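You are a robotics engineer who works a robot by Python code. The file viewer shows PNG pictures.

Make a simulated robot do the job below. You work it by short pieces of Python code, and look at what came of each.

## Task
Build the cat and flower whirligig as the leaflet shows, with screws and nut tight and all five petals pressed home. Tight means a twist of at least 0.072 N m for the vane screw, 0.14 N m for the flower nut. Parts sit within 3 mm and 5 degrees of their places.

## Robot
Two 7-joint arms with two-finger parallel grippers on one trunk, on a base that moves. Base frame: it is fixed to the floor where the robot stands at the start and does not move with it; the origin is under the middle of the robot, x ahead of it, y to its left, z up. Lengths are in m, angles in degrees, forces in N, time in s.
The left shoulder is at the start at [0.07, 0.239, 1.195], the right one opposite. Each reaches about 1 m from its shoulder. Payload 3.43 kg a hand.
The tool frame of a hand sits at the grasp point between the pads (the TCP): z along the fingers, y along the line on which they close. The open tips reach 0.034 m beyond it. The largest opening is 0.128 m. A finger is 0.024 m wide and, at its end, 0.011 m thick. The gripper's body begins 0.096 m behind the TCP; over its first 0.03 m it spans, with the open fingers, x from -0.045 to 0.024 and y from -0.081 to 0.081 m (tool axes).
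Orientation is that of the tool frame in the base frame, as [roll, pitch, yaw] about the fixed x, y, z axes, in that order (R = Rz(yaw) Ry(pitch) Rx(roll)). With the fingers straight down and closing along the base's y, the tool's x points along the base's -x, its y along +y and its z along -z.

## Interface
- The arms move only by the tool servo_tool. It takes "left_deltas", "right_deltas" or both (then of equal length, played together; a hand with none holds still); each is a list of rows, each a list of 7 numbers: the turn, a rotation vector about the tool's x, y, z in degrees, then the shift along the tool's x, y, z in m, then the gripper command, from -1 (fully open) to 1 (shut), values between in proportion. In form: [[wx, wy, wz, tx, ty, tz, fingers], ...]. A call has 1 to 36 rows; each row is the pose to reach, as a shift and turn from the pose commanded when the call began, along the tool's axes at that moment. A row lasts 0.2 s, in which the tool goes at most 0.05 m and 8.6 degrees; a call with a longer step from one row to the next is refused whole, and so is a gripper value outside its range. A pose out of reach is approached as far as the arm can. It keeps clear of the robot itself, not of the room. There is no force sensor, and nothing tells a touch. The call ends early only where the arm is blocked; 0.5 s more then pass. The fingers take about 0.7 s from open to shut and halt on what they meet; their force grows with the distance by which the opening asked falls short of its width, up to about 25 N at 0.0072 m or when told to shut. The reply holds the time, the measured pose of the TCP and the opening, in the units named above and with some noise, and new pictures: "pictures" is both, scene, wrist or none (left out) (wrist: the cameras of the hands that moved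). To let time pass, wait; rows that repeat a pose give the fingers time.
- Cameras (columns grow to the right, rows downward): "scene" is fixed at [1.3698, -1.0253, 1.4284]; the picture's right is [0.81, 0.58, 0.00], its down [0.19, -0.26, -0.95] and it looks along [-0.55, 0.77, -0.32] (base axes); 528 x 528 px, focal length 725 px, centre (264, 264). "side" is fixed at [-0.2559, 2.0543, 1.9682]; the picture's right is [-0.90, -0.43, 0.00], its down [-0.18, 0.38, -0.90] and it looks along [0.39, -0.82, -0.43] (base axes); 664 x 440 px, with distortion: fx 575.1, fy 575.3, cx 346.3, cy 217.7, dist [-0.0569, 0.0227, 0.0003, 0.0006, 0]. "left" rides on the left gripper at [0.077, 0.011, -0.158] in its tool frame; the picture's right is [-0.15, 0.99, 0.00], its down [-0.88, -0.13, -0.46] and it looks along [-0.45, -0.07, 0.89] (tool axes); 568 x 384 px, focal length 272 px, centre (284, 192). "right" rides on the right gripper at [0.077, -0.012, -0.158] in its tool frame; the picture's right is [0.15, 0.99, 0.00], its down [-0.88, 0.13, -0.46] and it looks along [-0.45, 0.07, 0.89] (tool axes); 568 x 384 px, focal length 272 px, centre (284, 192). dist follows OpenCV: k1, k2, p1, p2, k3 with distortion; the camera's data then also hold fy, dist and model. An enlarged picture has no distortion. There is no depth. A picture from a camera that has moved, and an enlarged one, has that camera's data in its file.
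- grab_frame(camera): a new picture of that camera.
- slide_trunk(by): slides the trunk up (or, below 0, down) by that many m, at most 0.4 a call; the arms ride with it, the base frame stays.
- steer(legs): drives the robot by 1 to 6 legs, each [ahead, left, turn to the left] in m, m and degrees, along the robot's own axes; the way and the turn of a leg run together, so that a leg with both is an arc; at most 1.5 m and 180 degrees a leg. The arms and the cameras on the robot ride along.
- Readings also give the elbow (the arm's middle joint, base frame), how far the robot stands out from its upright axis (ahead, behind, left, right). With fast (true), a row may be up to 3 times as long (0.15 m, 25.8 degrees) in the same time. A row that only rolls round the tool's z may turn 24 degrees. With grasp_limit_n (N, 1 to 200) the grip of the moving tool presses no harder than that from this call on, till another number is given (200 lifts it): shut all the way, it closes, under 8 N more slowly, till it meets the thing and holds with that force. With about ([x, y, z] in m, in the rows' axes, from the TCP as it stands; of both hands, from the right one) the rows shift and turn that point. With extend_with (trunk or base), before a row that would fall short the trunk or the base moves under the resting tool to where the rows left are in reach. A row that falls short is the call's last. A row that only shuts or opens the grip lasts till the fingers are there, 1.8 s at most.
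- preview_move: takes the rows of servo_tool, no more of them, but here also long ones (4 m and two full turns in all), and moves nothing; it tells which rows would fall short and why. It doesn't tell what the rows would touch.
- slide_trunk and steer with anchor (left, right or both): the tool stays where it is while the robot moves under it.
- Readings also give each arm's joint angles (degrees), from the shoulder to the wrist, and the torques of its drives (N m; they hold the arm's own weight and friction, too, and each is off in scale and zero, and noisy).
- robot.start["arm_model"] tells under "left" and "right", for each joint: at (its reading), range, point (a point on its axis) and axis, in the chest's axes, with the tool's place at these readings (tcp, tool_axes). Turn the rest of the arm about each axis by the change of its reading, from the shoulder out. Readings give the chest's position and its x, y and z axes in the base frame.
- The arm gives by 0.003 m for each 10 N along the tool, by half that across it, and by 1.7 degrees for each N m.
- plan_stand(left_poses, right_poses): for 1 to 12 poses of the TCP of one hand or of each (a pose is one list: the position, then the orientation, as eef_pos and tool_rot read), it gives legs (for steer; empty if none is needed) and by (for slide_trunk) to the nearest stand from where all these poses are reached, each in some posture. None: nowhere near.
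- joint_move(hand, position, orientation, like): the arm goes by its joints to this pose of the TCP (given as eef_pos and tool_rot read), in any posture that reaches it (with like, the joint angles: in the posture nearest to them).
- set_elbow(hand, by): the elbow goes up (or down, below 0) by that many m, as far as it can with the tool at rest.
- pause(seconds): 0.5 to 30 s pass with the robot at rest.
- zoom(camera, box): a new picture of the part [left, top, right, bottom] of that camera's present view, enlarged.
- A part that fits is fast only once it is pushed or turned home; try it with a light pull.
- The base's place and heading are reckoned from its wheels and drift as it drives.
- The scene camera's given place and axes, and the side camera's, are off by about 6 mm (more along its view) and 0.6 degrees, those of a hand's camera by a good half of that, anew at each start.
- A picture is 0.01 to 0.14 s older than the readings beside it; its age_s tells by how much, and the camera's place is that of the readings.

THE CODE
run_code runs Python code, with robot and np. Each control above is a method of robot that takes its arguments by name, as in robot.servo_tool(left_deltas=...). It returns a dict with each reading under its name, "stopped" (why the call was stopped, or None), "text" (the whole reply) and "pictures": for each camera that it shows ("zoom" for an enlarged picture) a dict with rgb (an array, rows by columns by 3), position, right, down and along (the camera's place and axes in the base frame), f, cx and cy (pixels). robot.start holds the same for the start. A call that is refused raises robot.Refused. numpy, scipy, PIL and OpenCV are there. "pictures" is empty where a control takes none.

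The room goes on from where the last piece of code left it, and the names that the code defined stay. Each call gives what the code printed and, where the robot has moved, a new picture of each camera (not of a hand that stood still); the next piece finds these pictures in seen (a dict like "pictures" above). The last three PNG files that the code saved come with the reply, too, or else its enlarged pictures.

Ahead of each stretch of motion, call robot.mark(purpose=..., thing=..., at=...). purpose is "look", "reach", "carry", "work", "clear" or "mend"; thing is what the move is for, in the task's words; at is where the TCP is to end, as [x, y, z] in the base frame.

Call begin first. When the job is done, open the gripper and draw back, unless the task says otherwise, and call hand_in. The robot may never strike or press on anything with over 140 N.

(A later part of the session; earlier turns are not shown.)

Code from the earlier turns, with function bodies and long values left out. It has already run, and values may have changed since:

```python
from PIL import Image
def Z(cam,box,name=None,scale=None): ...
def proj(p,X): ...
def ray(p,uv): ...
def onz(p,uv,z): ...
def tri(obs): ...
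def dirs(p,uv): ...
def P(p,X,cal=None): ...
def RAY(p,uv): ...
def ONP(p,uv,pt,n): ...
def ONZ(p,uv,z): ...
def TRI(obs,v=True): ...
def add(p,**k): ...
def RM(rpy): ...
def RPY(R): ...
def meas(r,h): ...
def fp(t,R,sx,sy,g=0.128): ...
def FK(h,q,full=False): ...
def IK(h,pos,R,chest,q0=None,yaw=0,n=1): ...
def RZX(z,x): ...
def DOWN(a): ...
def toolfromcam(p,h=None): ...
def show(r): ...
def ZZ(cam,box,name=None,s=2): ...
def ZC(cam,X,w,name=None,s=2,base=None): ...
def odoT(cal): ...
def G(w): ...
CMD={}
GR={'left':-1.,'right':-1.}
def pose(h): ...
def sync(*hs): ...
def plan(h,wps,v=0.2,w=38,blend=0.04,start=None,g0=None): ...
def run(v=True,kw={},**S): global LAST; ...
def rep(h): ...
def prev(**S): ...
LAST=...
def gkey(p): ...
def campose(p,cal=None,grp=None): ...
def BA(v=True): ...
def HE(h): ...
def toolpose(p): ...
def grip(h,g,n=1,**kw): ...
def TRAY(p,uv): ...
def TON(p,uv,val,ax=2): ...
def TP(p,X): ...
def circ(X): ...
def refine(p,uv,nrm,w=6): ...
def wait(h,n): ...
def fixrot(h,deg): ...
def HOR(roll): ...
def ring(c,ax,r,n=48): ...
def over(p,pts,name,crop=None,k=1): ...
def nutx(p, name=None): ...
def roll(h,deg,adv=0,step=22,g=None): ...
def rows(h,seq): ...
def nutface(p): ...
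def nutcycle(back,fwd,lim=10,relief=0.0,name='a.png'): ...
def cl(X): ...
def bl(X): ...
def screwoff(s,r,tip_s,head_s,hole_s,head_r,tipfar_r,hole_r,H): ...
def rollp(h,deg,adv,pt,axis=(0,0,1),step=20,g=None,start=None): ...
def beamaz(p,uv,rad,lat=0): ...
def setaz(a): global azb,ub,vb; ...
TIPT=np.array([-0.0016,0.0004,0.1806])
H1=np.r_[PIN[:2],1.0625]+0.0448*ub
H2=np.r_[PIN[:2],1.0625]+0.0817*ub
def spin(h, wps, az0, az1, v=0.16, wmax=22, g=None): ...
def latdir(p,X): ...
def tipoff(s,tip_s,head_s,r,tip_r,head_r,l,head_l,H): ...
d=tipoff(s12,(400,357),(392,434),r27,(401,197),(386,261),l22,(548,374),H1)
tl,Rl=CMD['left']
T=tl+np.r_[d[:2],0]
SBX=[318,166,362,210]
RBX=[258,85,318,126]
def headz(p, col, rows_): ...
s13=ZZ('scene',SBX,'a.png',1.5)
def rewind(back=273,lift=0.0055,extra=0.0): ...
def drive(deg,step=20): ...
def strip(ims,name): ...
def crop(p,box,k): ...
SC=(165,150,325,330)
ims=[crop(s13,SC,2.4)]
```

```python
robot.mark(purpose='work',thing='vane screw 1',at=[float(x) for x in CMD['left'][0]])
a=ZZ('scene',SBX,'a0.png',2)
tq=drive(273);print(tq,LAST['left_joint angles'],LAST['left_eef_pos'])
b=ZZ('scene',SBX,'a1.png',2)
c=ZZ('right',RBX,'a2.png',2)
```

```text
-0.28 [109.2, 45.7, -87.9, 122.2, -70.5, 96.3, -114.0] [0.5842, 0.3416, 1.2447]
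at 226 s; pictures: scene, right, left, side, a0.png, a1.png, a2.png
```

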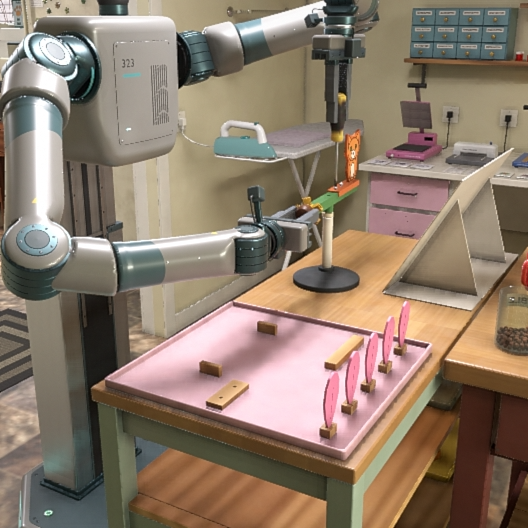

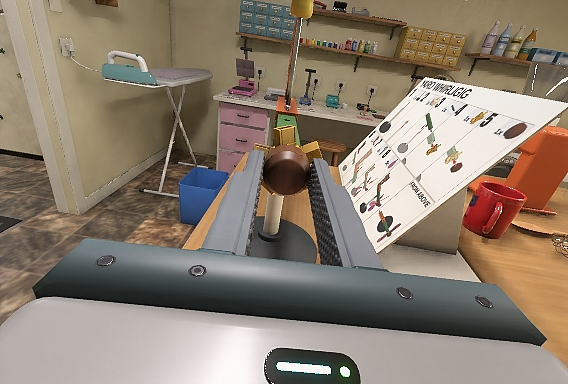

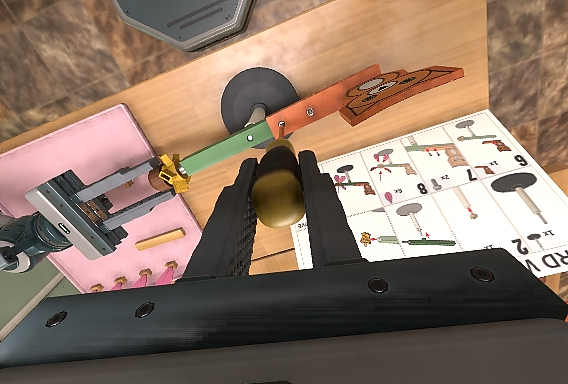

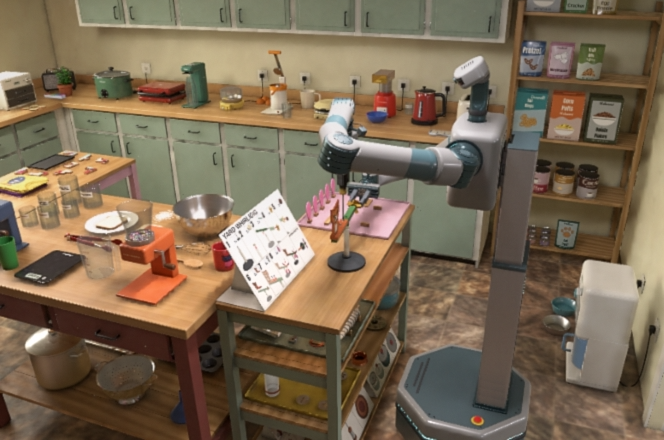

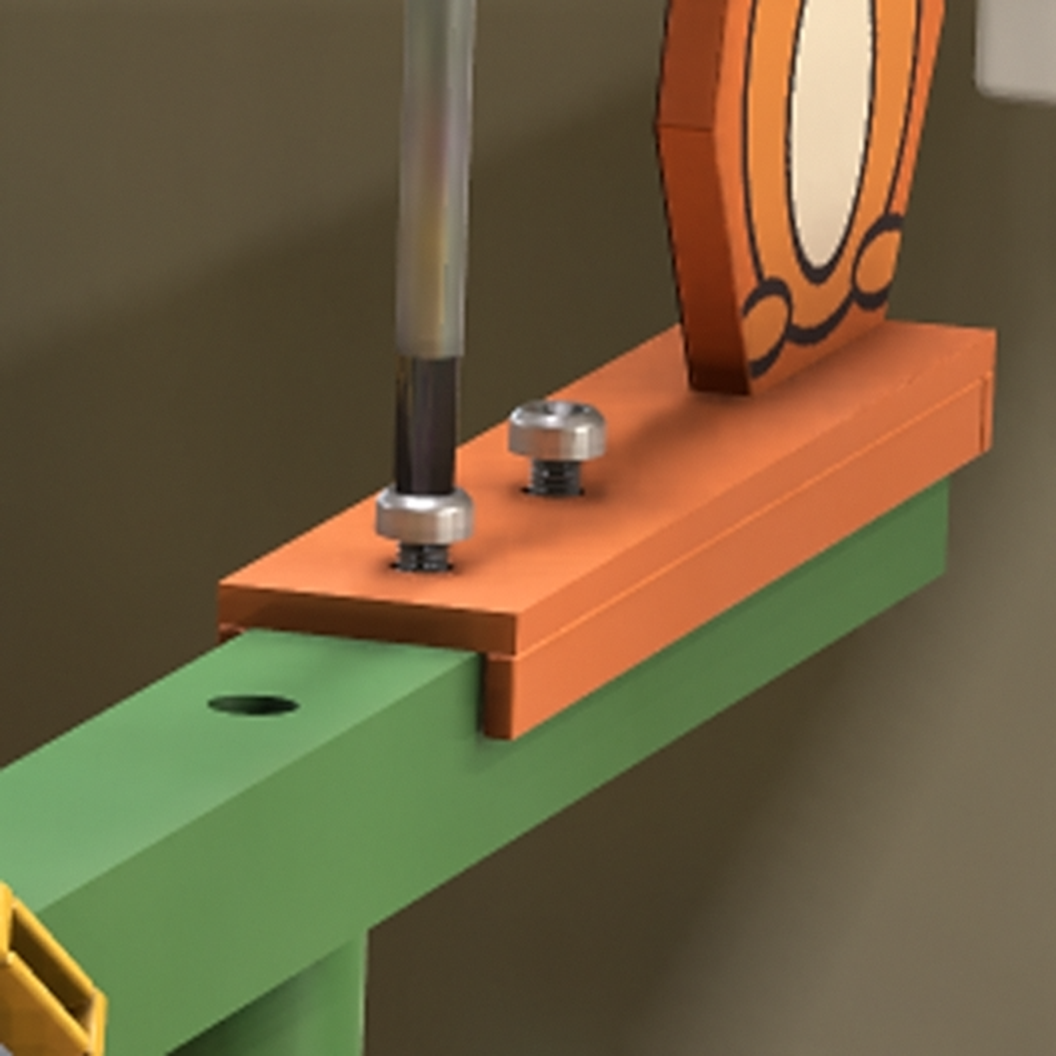

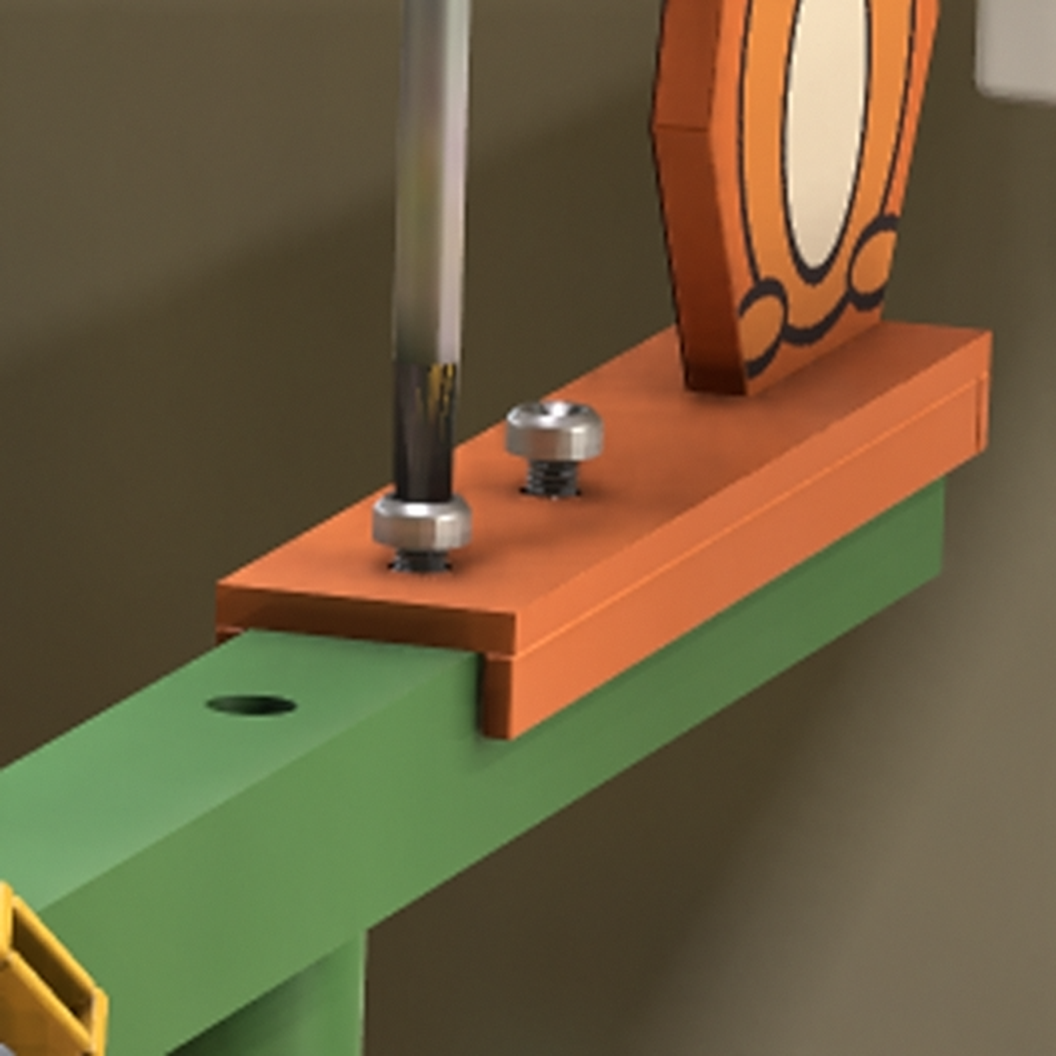

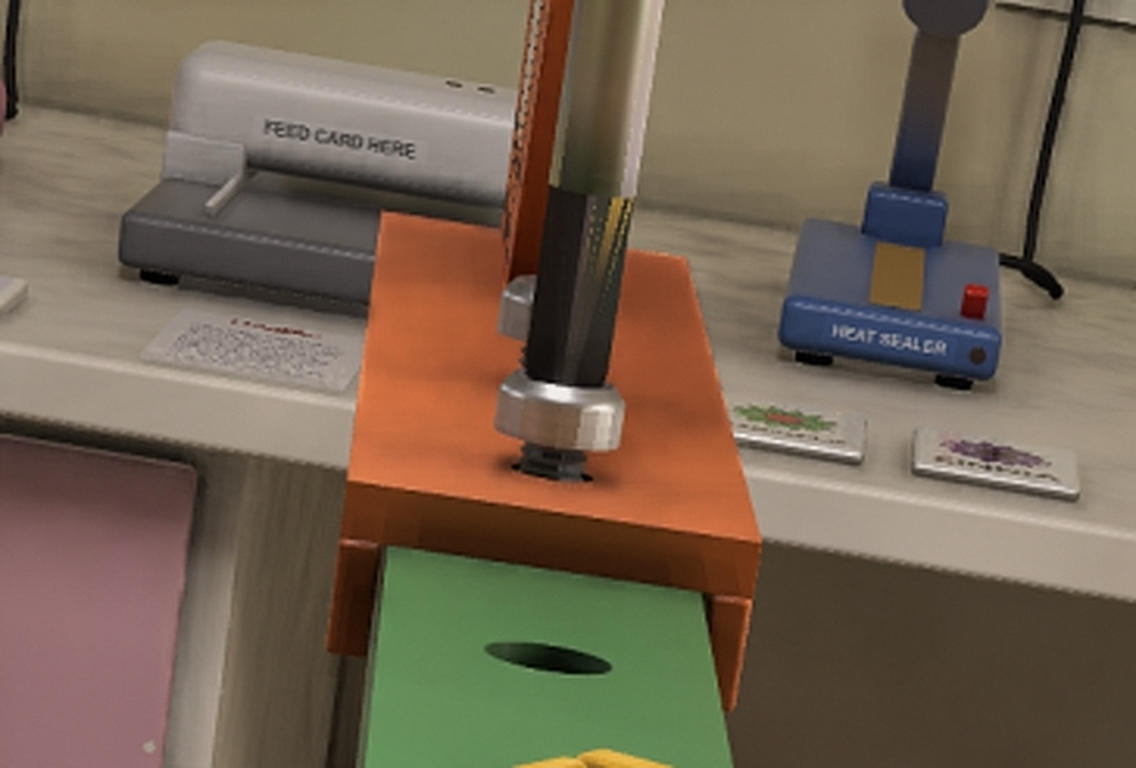

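```python
from PIL import Image
def snap(box=(330,178,346,194)):
    return robot.zoom(camera='scene',box=list(box))['pictures']['zoom']['rgb']
def sheet(ims,name,n=4,sz=330):
    ims=[np.array(Image.fromarray(i).resize((sz,int(sz*i.shape[0]/i.shape[1])),Image.LANCZOS)) for i in ims]
    while len(ims)%n: ims.append(np.zeros_like(ims[0]))
    Image.fromarray(np.vstack([np.hstack(ims[i:i+n]) for i in range(0,len(ims),n)])).save(name)
ims=[snap()]
for k in range(3):
    rewind();ims.append(snap());print('rew',LAST['left_joint torques'][6],LAST['left_eef_pos'])
    tq=drive(273);ims.append(snap());print('drv',tq,LAST['left_joint angles'][6],LAST['left_eef_pos'],LAST['left_finger_gap'])
    if tq<-0.36: break
sheet(ims,'a0.png')
b=ZZ('scene',SBX,'a1.png',2)
```

```text
rew -0.24 [0.5854, 0.3413, 1.2449]
drv -0.26 -113.8 [0.5851, 0.3397, 1.2427] 0.0289
rew -0.21 [0.5848, 0.3428, 1.2438]
drv -0.3 -114.2 [0.5847, 0.342, 1.2433] 0.0288
rew -0.21 [0.5853, 0.3433, 1.2434]
drv -0.22 -114.2 [0.5848, 0.3407, 1.2421] 0.0288
at 248 s; pictures: scene, right, side, a0.png, a1.png
```

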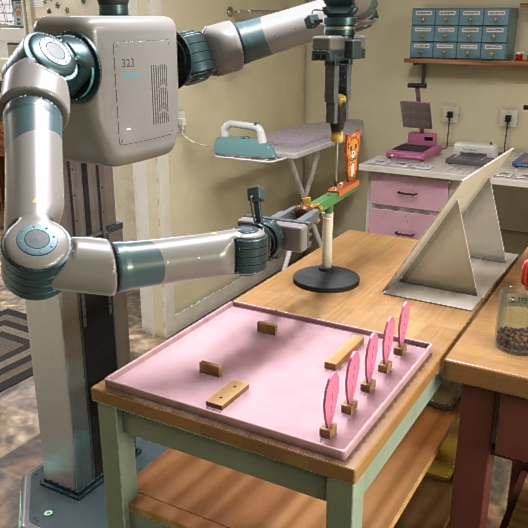

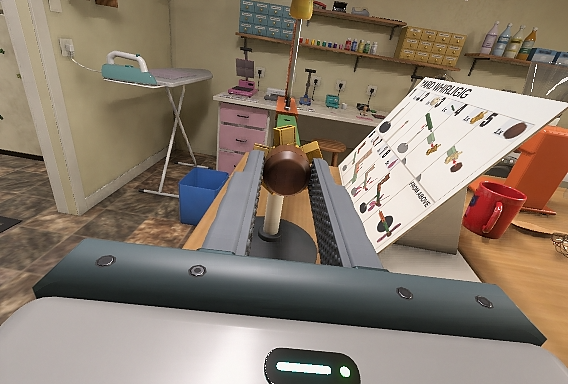

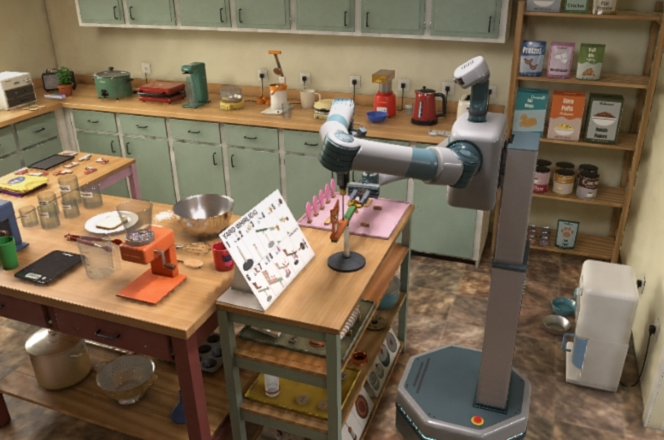

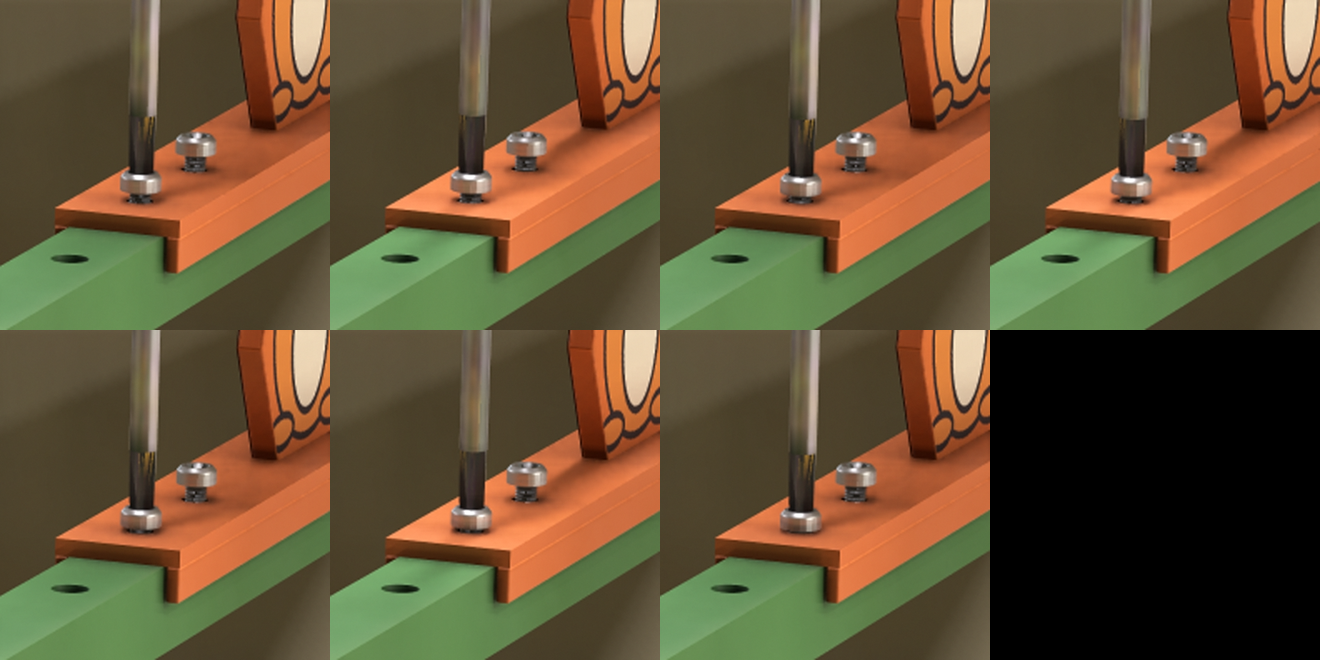

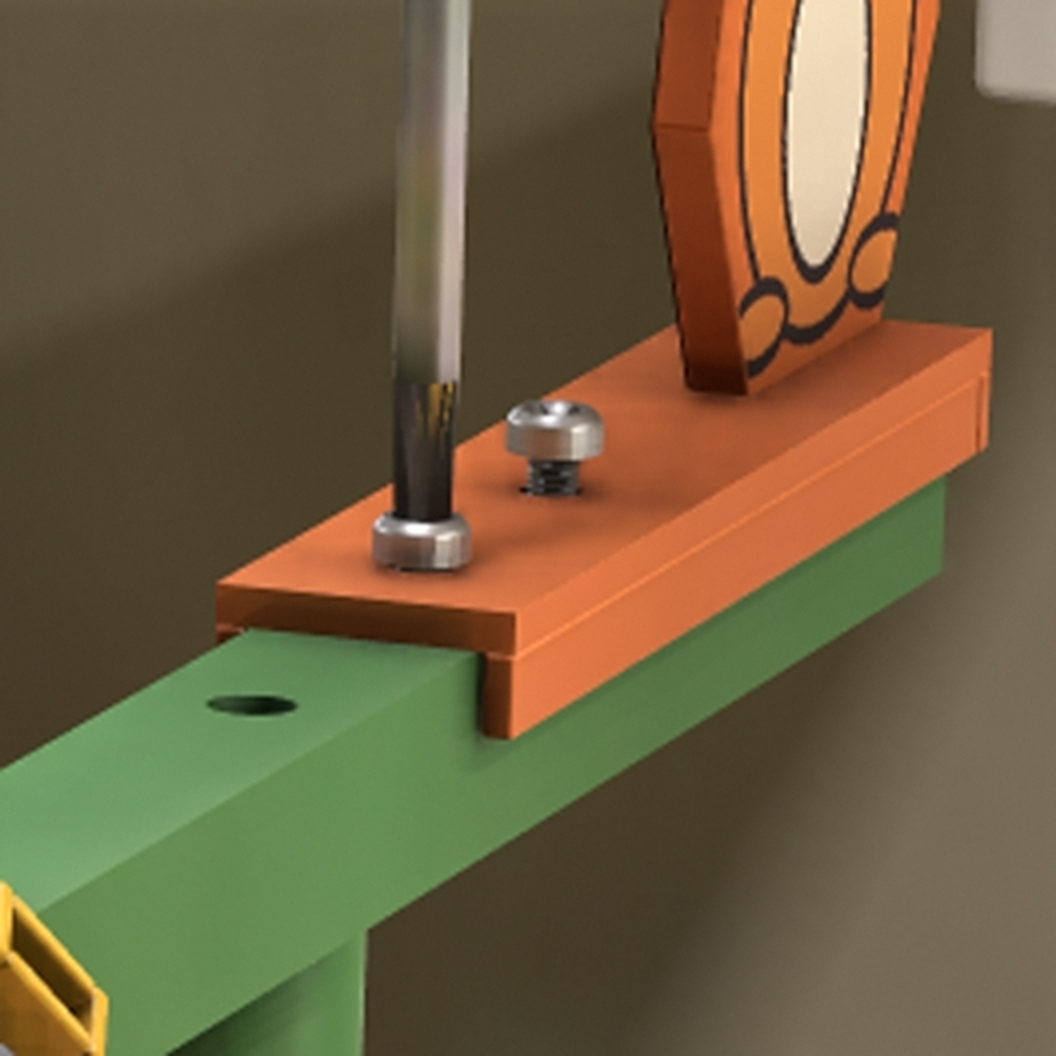

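```python
for i in range(5):
    r=robot.grab_frame(camera='left');print(r.get('left_joint torques'),r.get('t'))
a=ZZ('scene',[330,184,342,194],'a0.png',2)
c=ZZ('right',[276,100,300,116],'a2.png',2)
```

```text
None None
None None
None None
None None
None None
at 248 s; pictures: a0.png, a2.png
```

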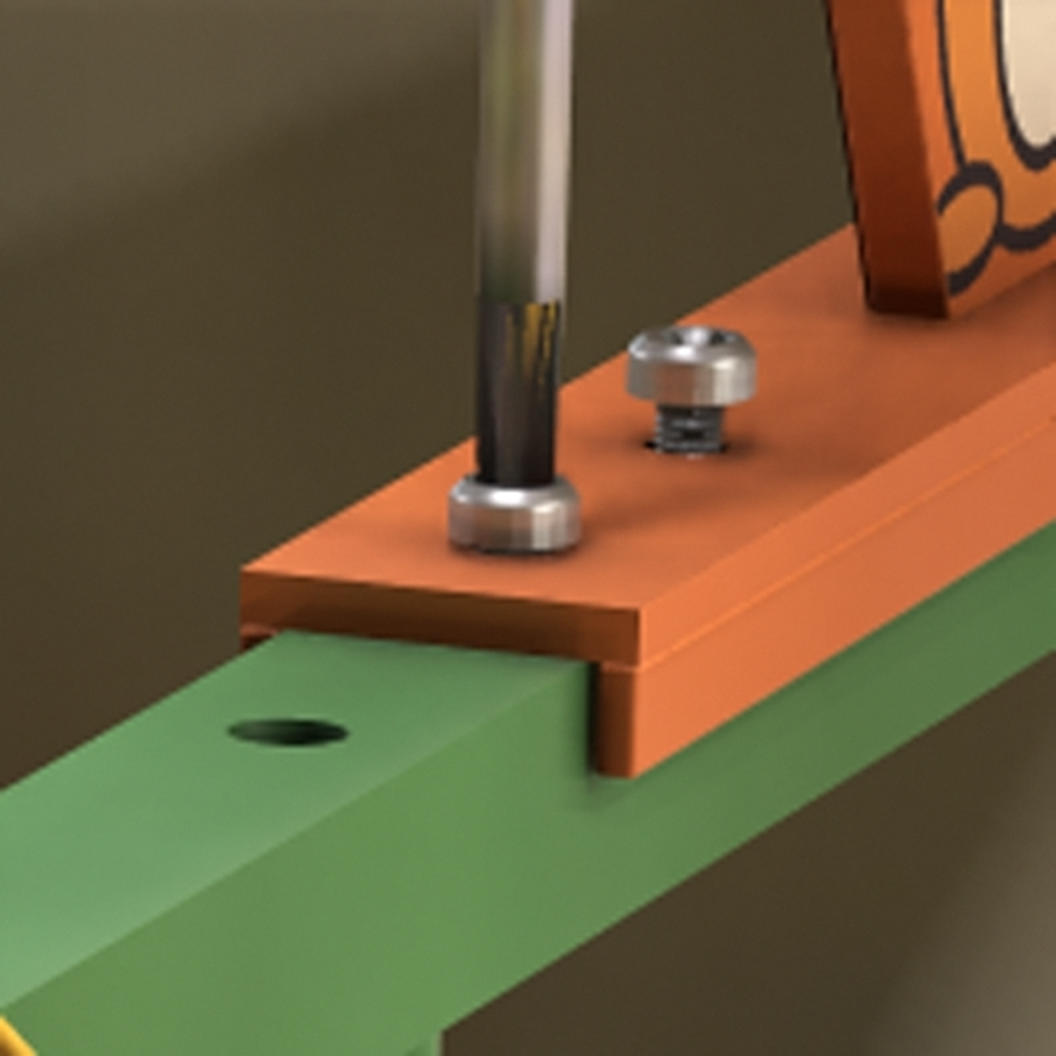

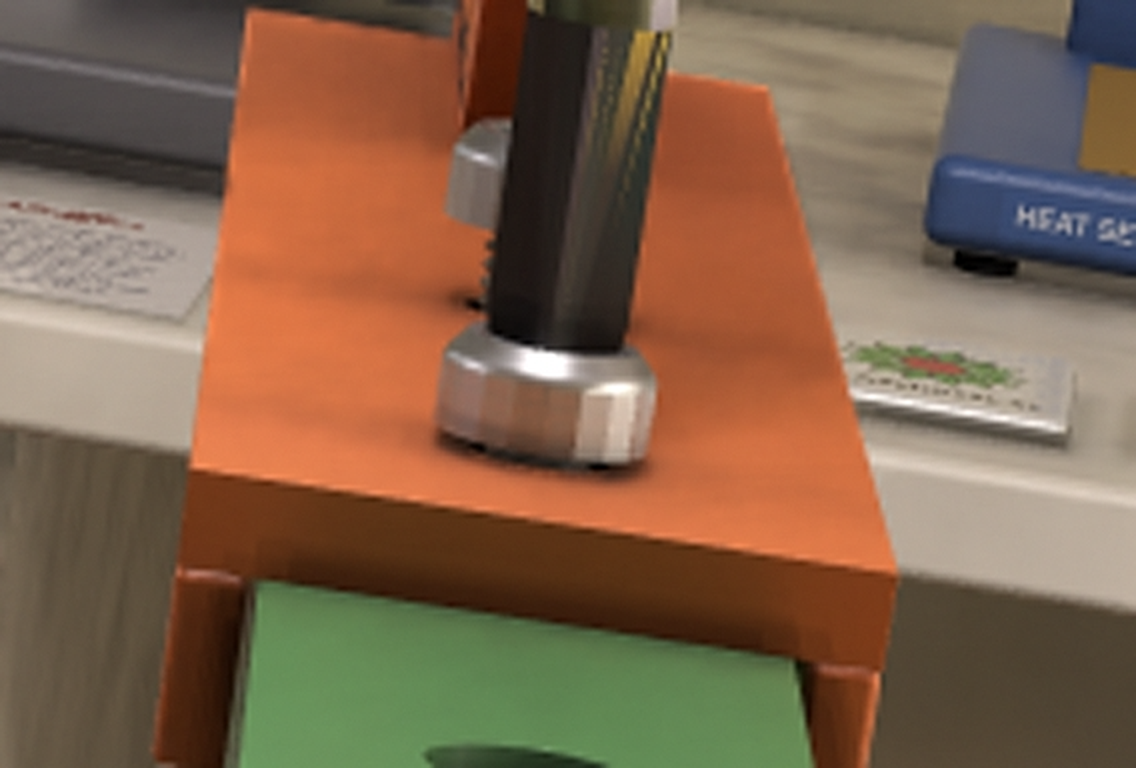

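```python
rewind();ims=[snap()];print('rew',LAST['left_joint torques'][6])
tq=drive(173);tot=173;print(tot,tq);ims.append(snap())
while tq>-0.35 and tot<305:
    tq=drive(15);tot+=15;print(tot,tq,LAST['left_joint angles'][6],LAST['left_finger_gap'],LAST['left_tool_rot']);ims.append(snap())
sheet(ims,'a0.png')
c=ZZ('right',[276,100,300,116],'a2.png',2)
```

```text
rew -0.2
173 -0.26
188 -0.25 -31.6 0.0288 [180.0, 0.1, -100.5]
203 -0.25 -46.0 0.0288 [179.9, 0.2, -115.2]
218 -0.24 -60.7 0.0288 [179.8, 0.2, -130.6]
233 -0.24 -75.6 0.0288 [179.7, -0.1, -145.6]
248 -0.24 -89.8 0.0288 [179.9, 0.1, -160.4]
263 -0.17 -104.8 0.0288 [179.9, 0.1, -175.6]
278 -0.28 -119.3 0.0288 [179.9, 0.0, 169.3]
293 -0.27 -134.2 0.0288 [179.8, -0.1, 154.5]
308 -0.27 -148.6 0.0288 [179.9, -0.1, 139.6]
at 261 s; pictures: scene, right, left, side, a0.png, a2.png
```

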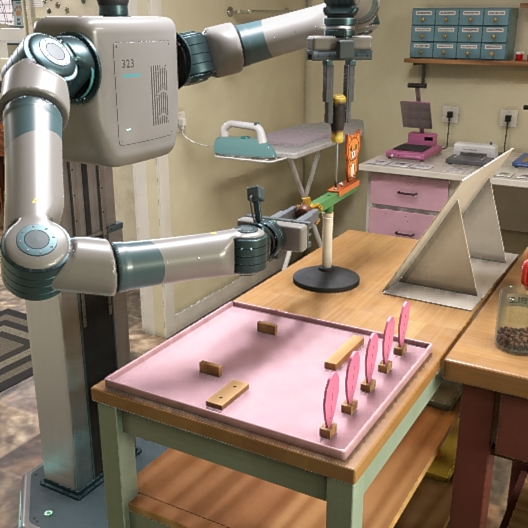

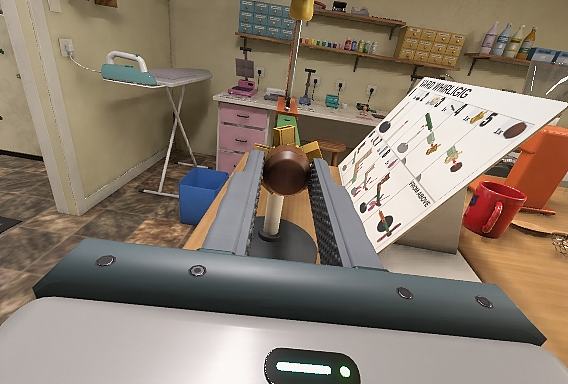

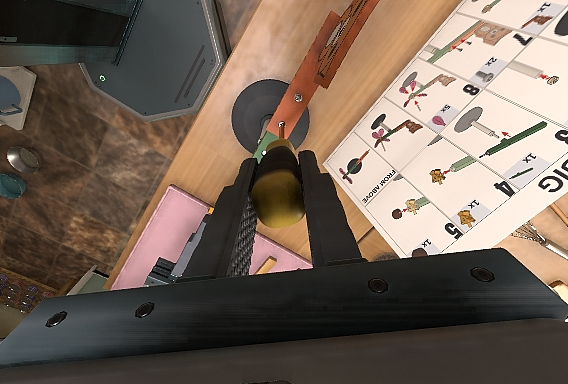

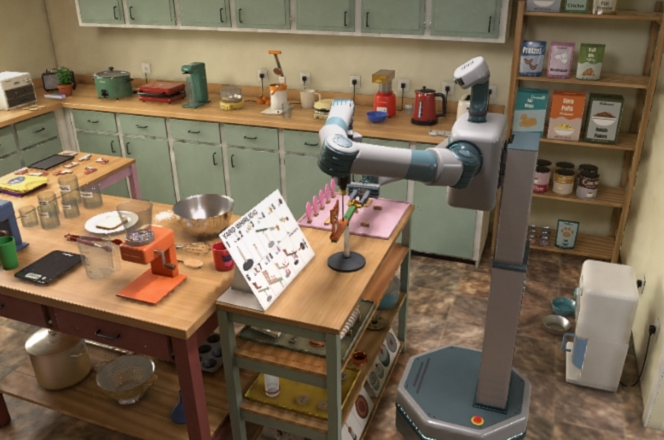

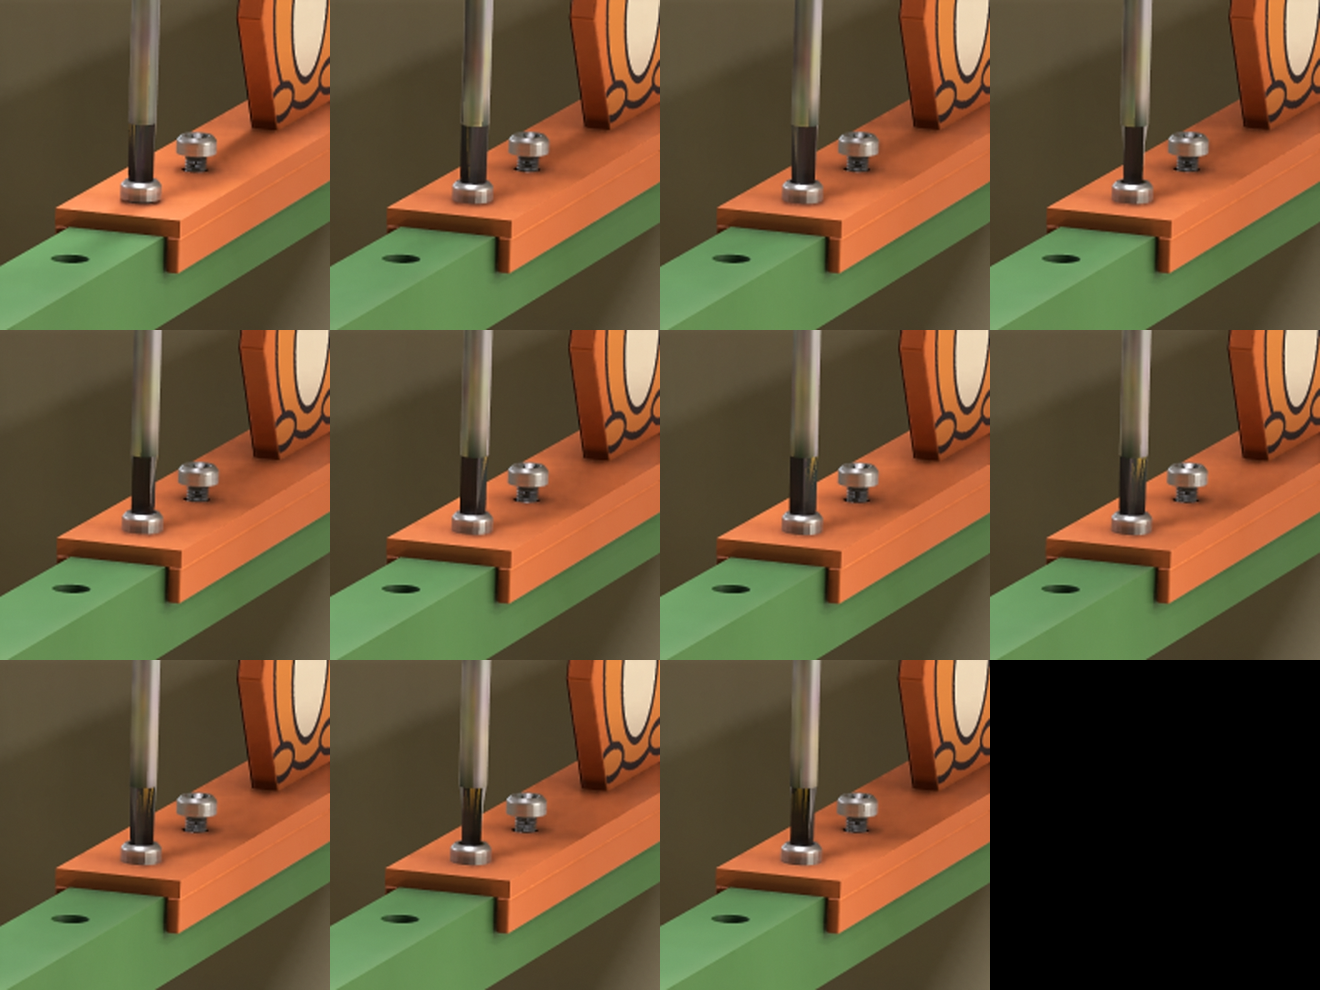

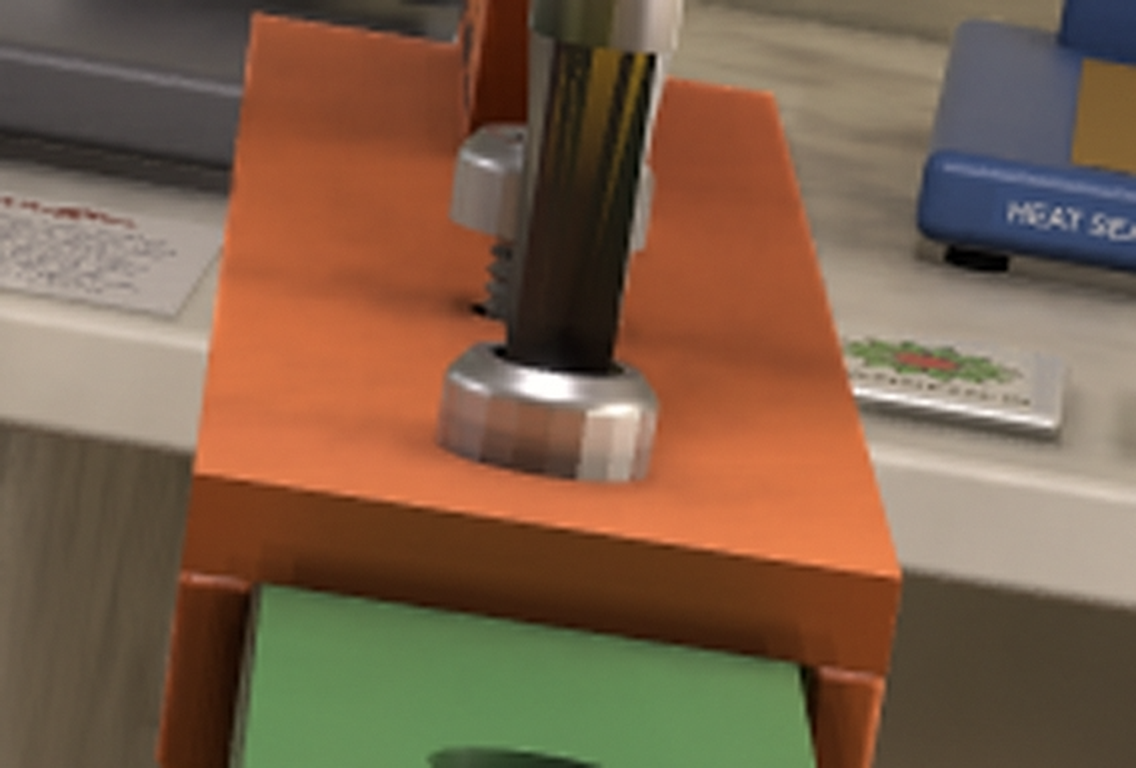

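```python
a=ZZ('left',[268,112,298,132],'a0.png',2)
tq=drive(18);print(tq,LAST['left_joint angles'][6],LAST['left_finger_gap'],LAST['left_tool_rot'],LAST['left joints allow a turn about the tool\'s z of'])
b=ZZ('left',[268,112,298,132],'a1.png',2)
c=ZZ('right',[276,100,300,116],'a2.png',2)
```

```text
-0.31 -166.5 0.0288 [179.9, 0.0, 121.6] [10.0, -360.0]
at 262 s; pictures: scene, right, left, side, a0.png, a1.png, a2.png
```

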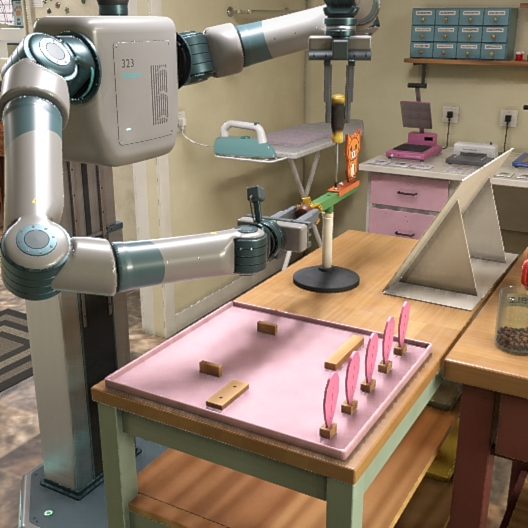

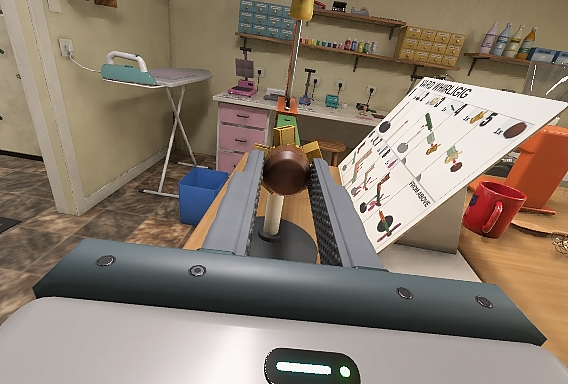

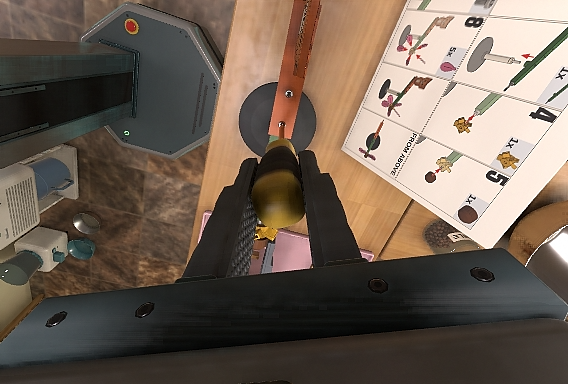

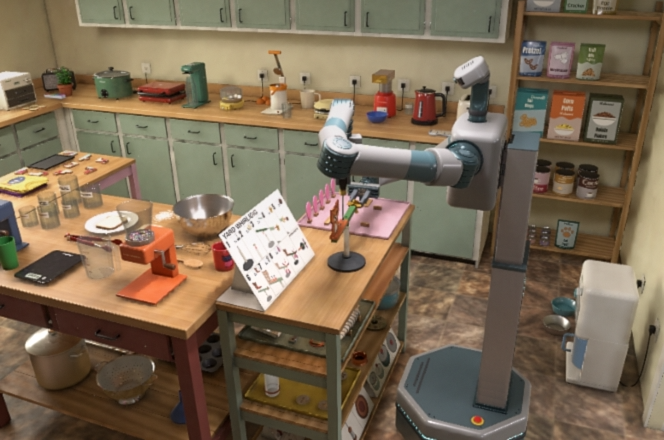

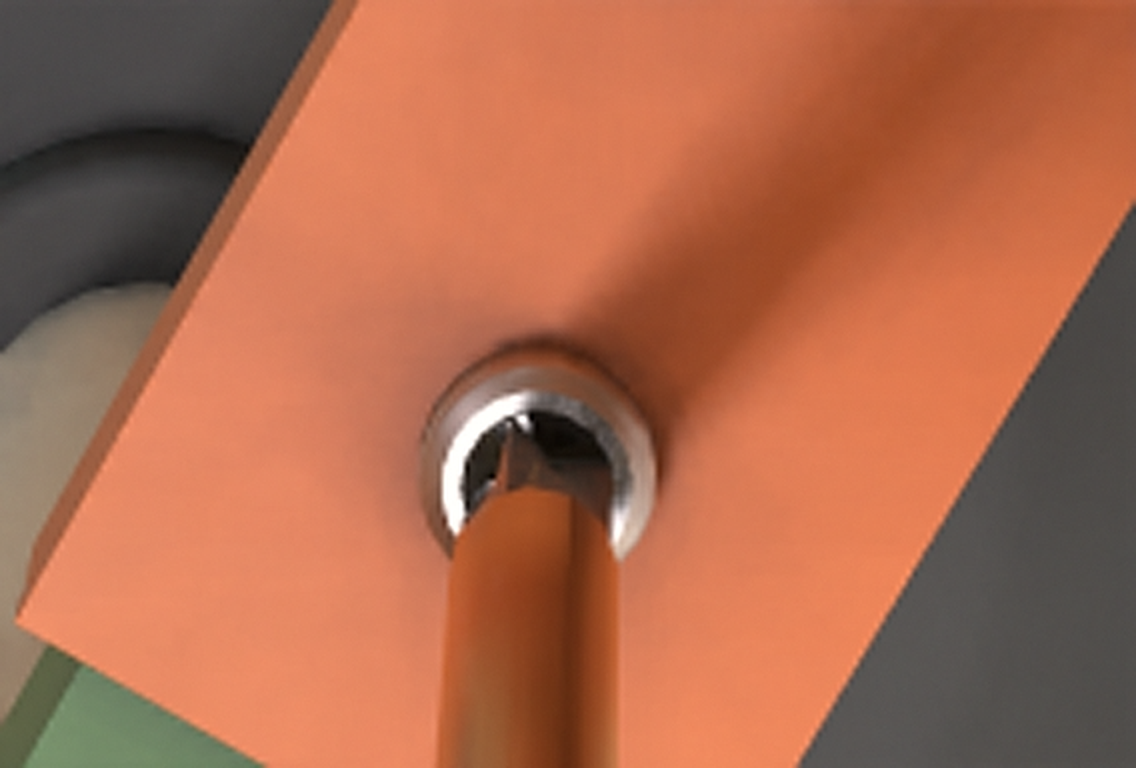

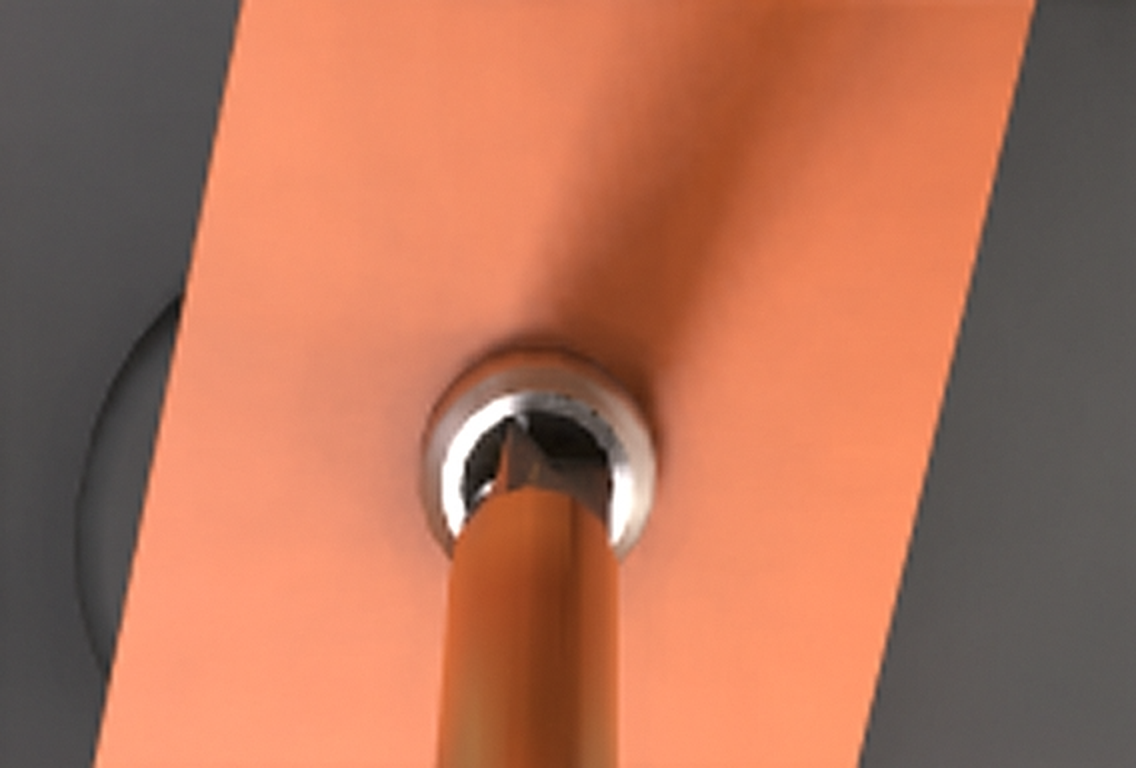

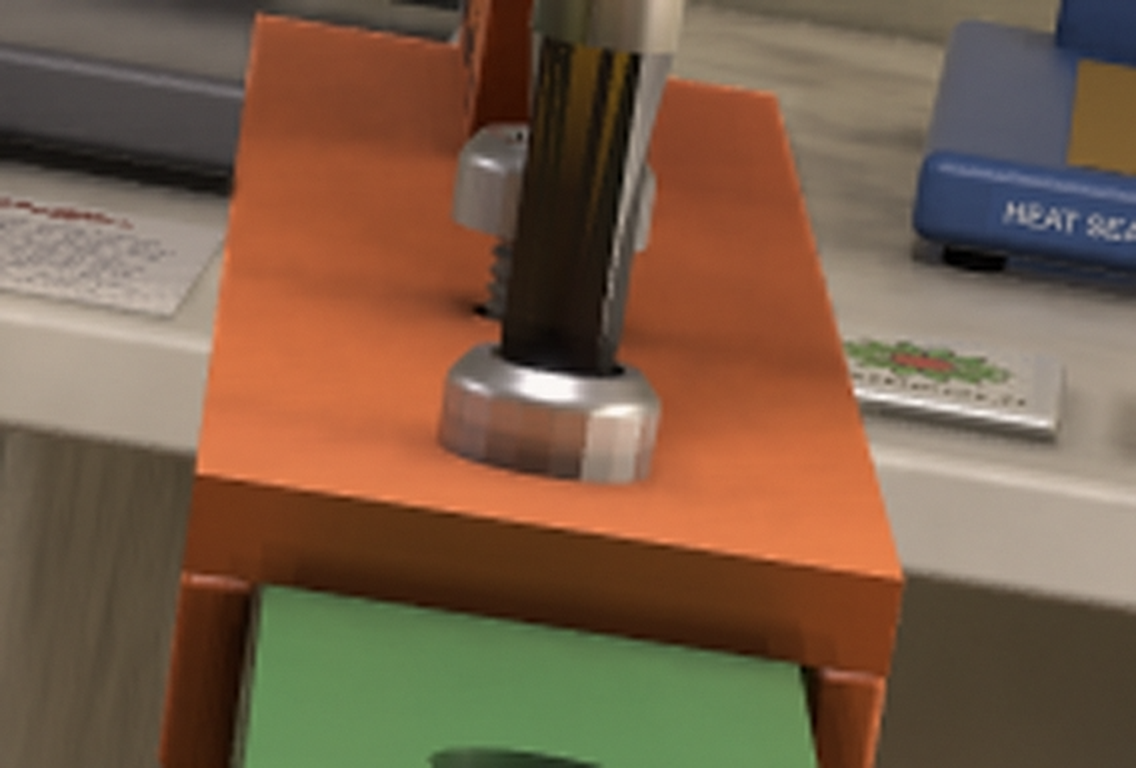

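```python
rewind(back=94);print('rew',LAST['left_joint torques'][6]);
lz=lambda: robot.zoom(camera='left',box=[274,117,292,131])['pictures']['zoom']['rgb']
ims=[lz()];im2=[snap()];tot=0
for st in (16,12,12):
    tq=drive(st);tot+=st;print(tot,tq,LAST['left_joint angles'][6],LAST['left_finger_gap'],LAST['left_tool_rot']);ims.append(lz());im2.append(snap())
    if tq<-0.39: break
sheet(ims,'a0.png',n=2,sz=560);sheet(im2,'a1.png')
```

```text
rew -0.21
16 -0.31 -90.1 0.0288 [-180.0, 0.0, -160.5]
28 -0.42 -101.9 0.0288 [179.8, 0.0, -172.4]
at 266 s; pictures: scene, right, left, side, a0.png, a1.png
```

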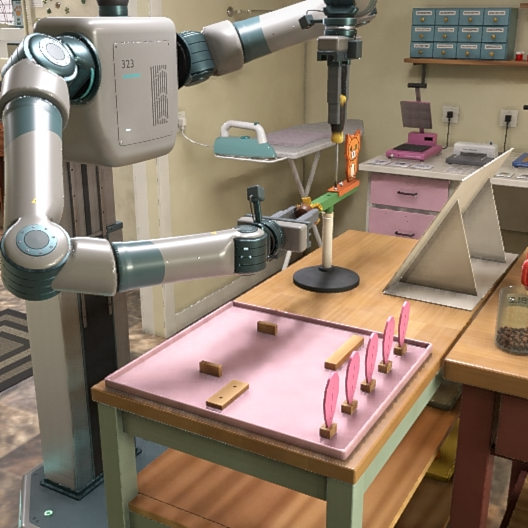

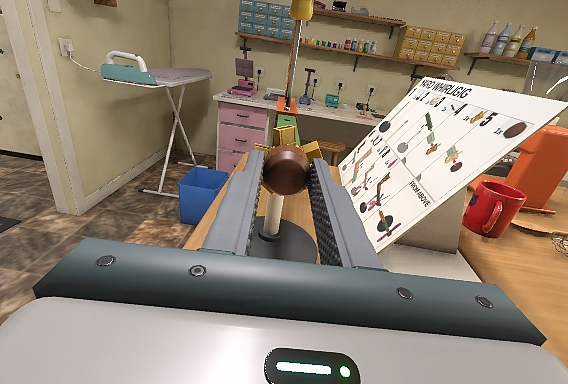

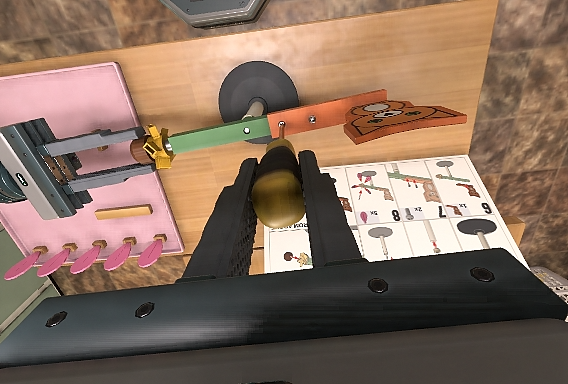

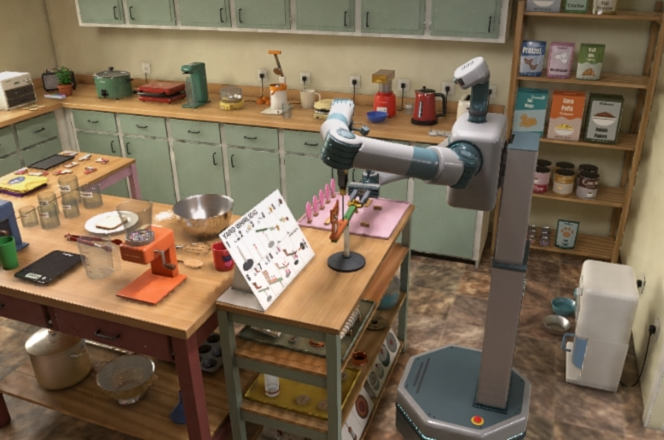

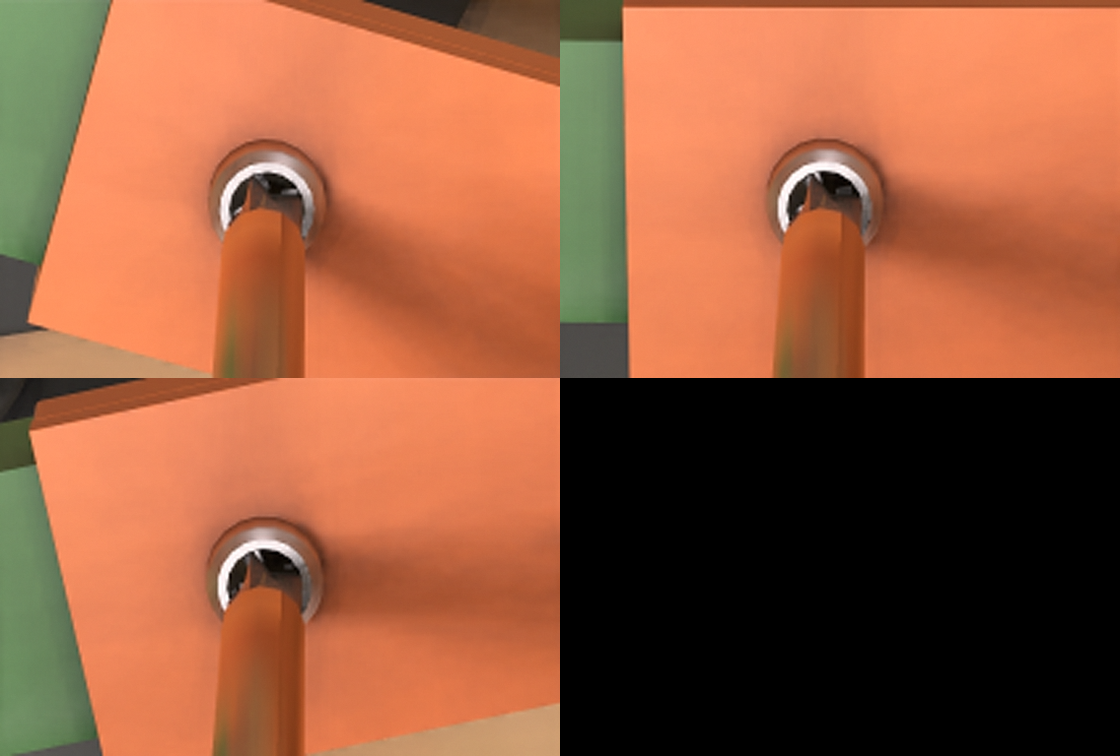

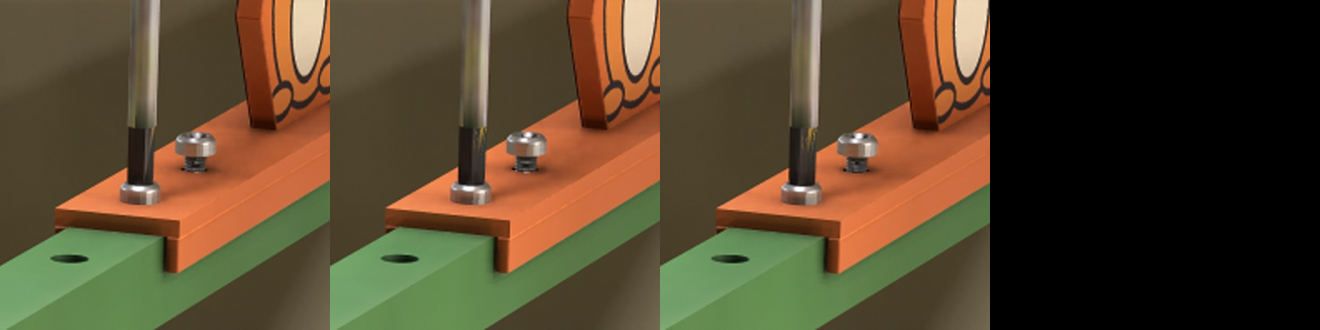

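```python
tq=drive(8);print(tq,LAST['left_joint angles'],LAST['left_finger_gap'],LAST['left_tool_rot'])
ims.append(lz());sheet(ims,'a0.png',n=2,sz=560)
l=ZC('left',H2+[0,0,0.005],30,'a1.png',2)
t,R=CMD['left'];print(t,np.degrees(np.arctan2(R[1,0],R[0,0])),t+R@TIPT,H1,H2)
c=ZZ('right',[276,100,300,116],'a2.png',2)
```

```text
-0.47 [111.7, 45.7, -91.6, 121.9, -69.8, 94.0, -109.7] 0.0288 [179.8, -0.2, 179.7]
[0.583  0.3402 1.2433] 179.4 [0.5846 0.3406 1.0627] [0.5852 0.3409 1.0625] [0.5783 0.3771 1.0625]
at 267 s; pictures: scene, right, left, side, a0.png, a1.png, a2.png
```

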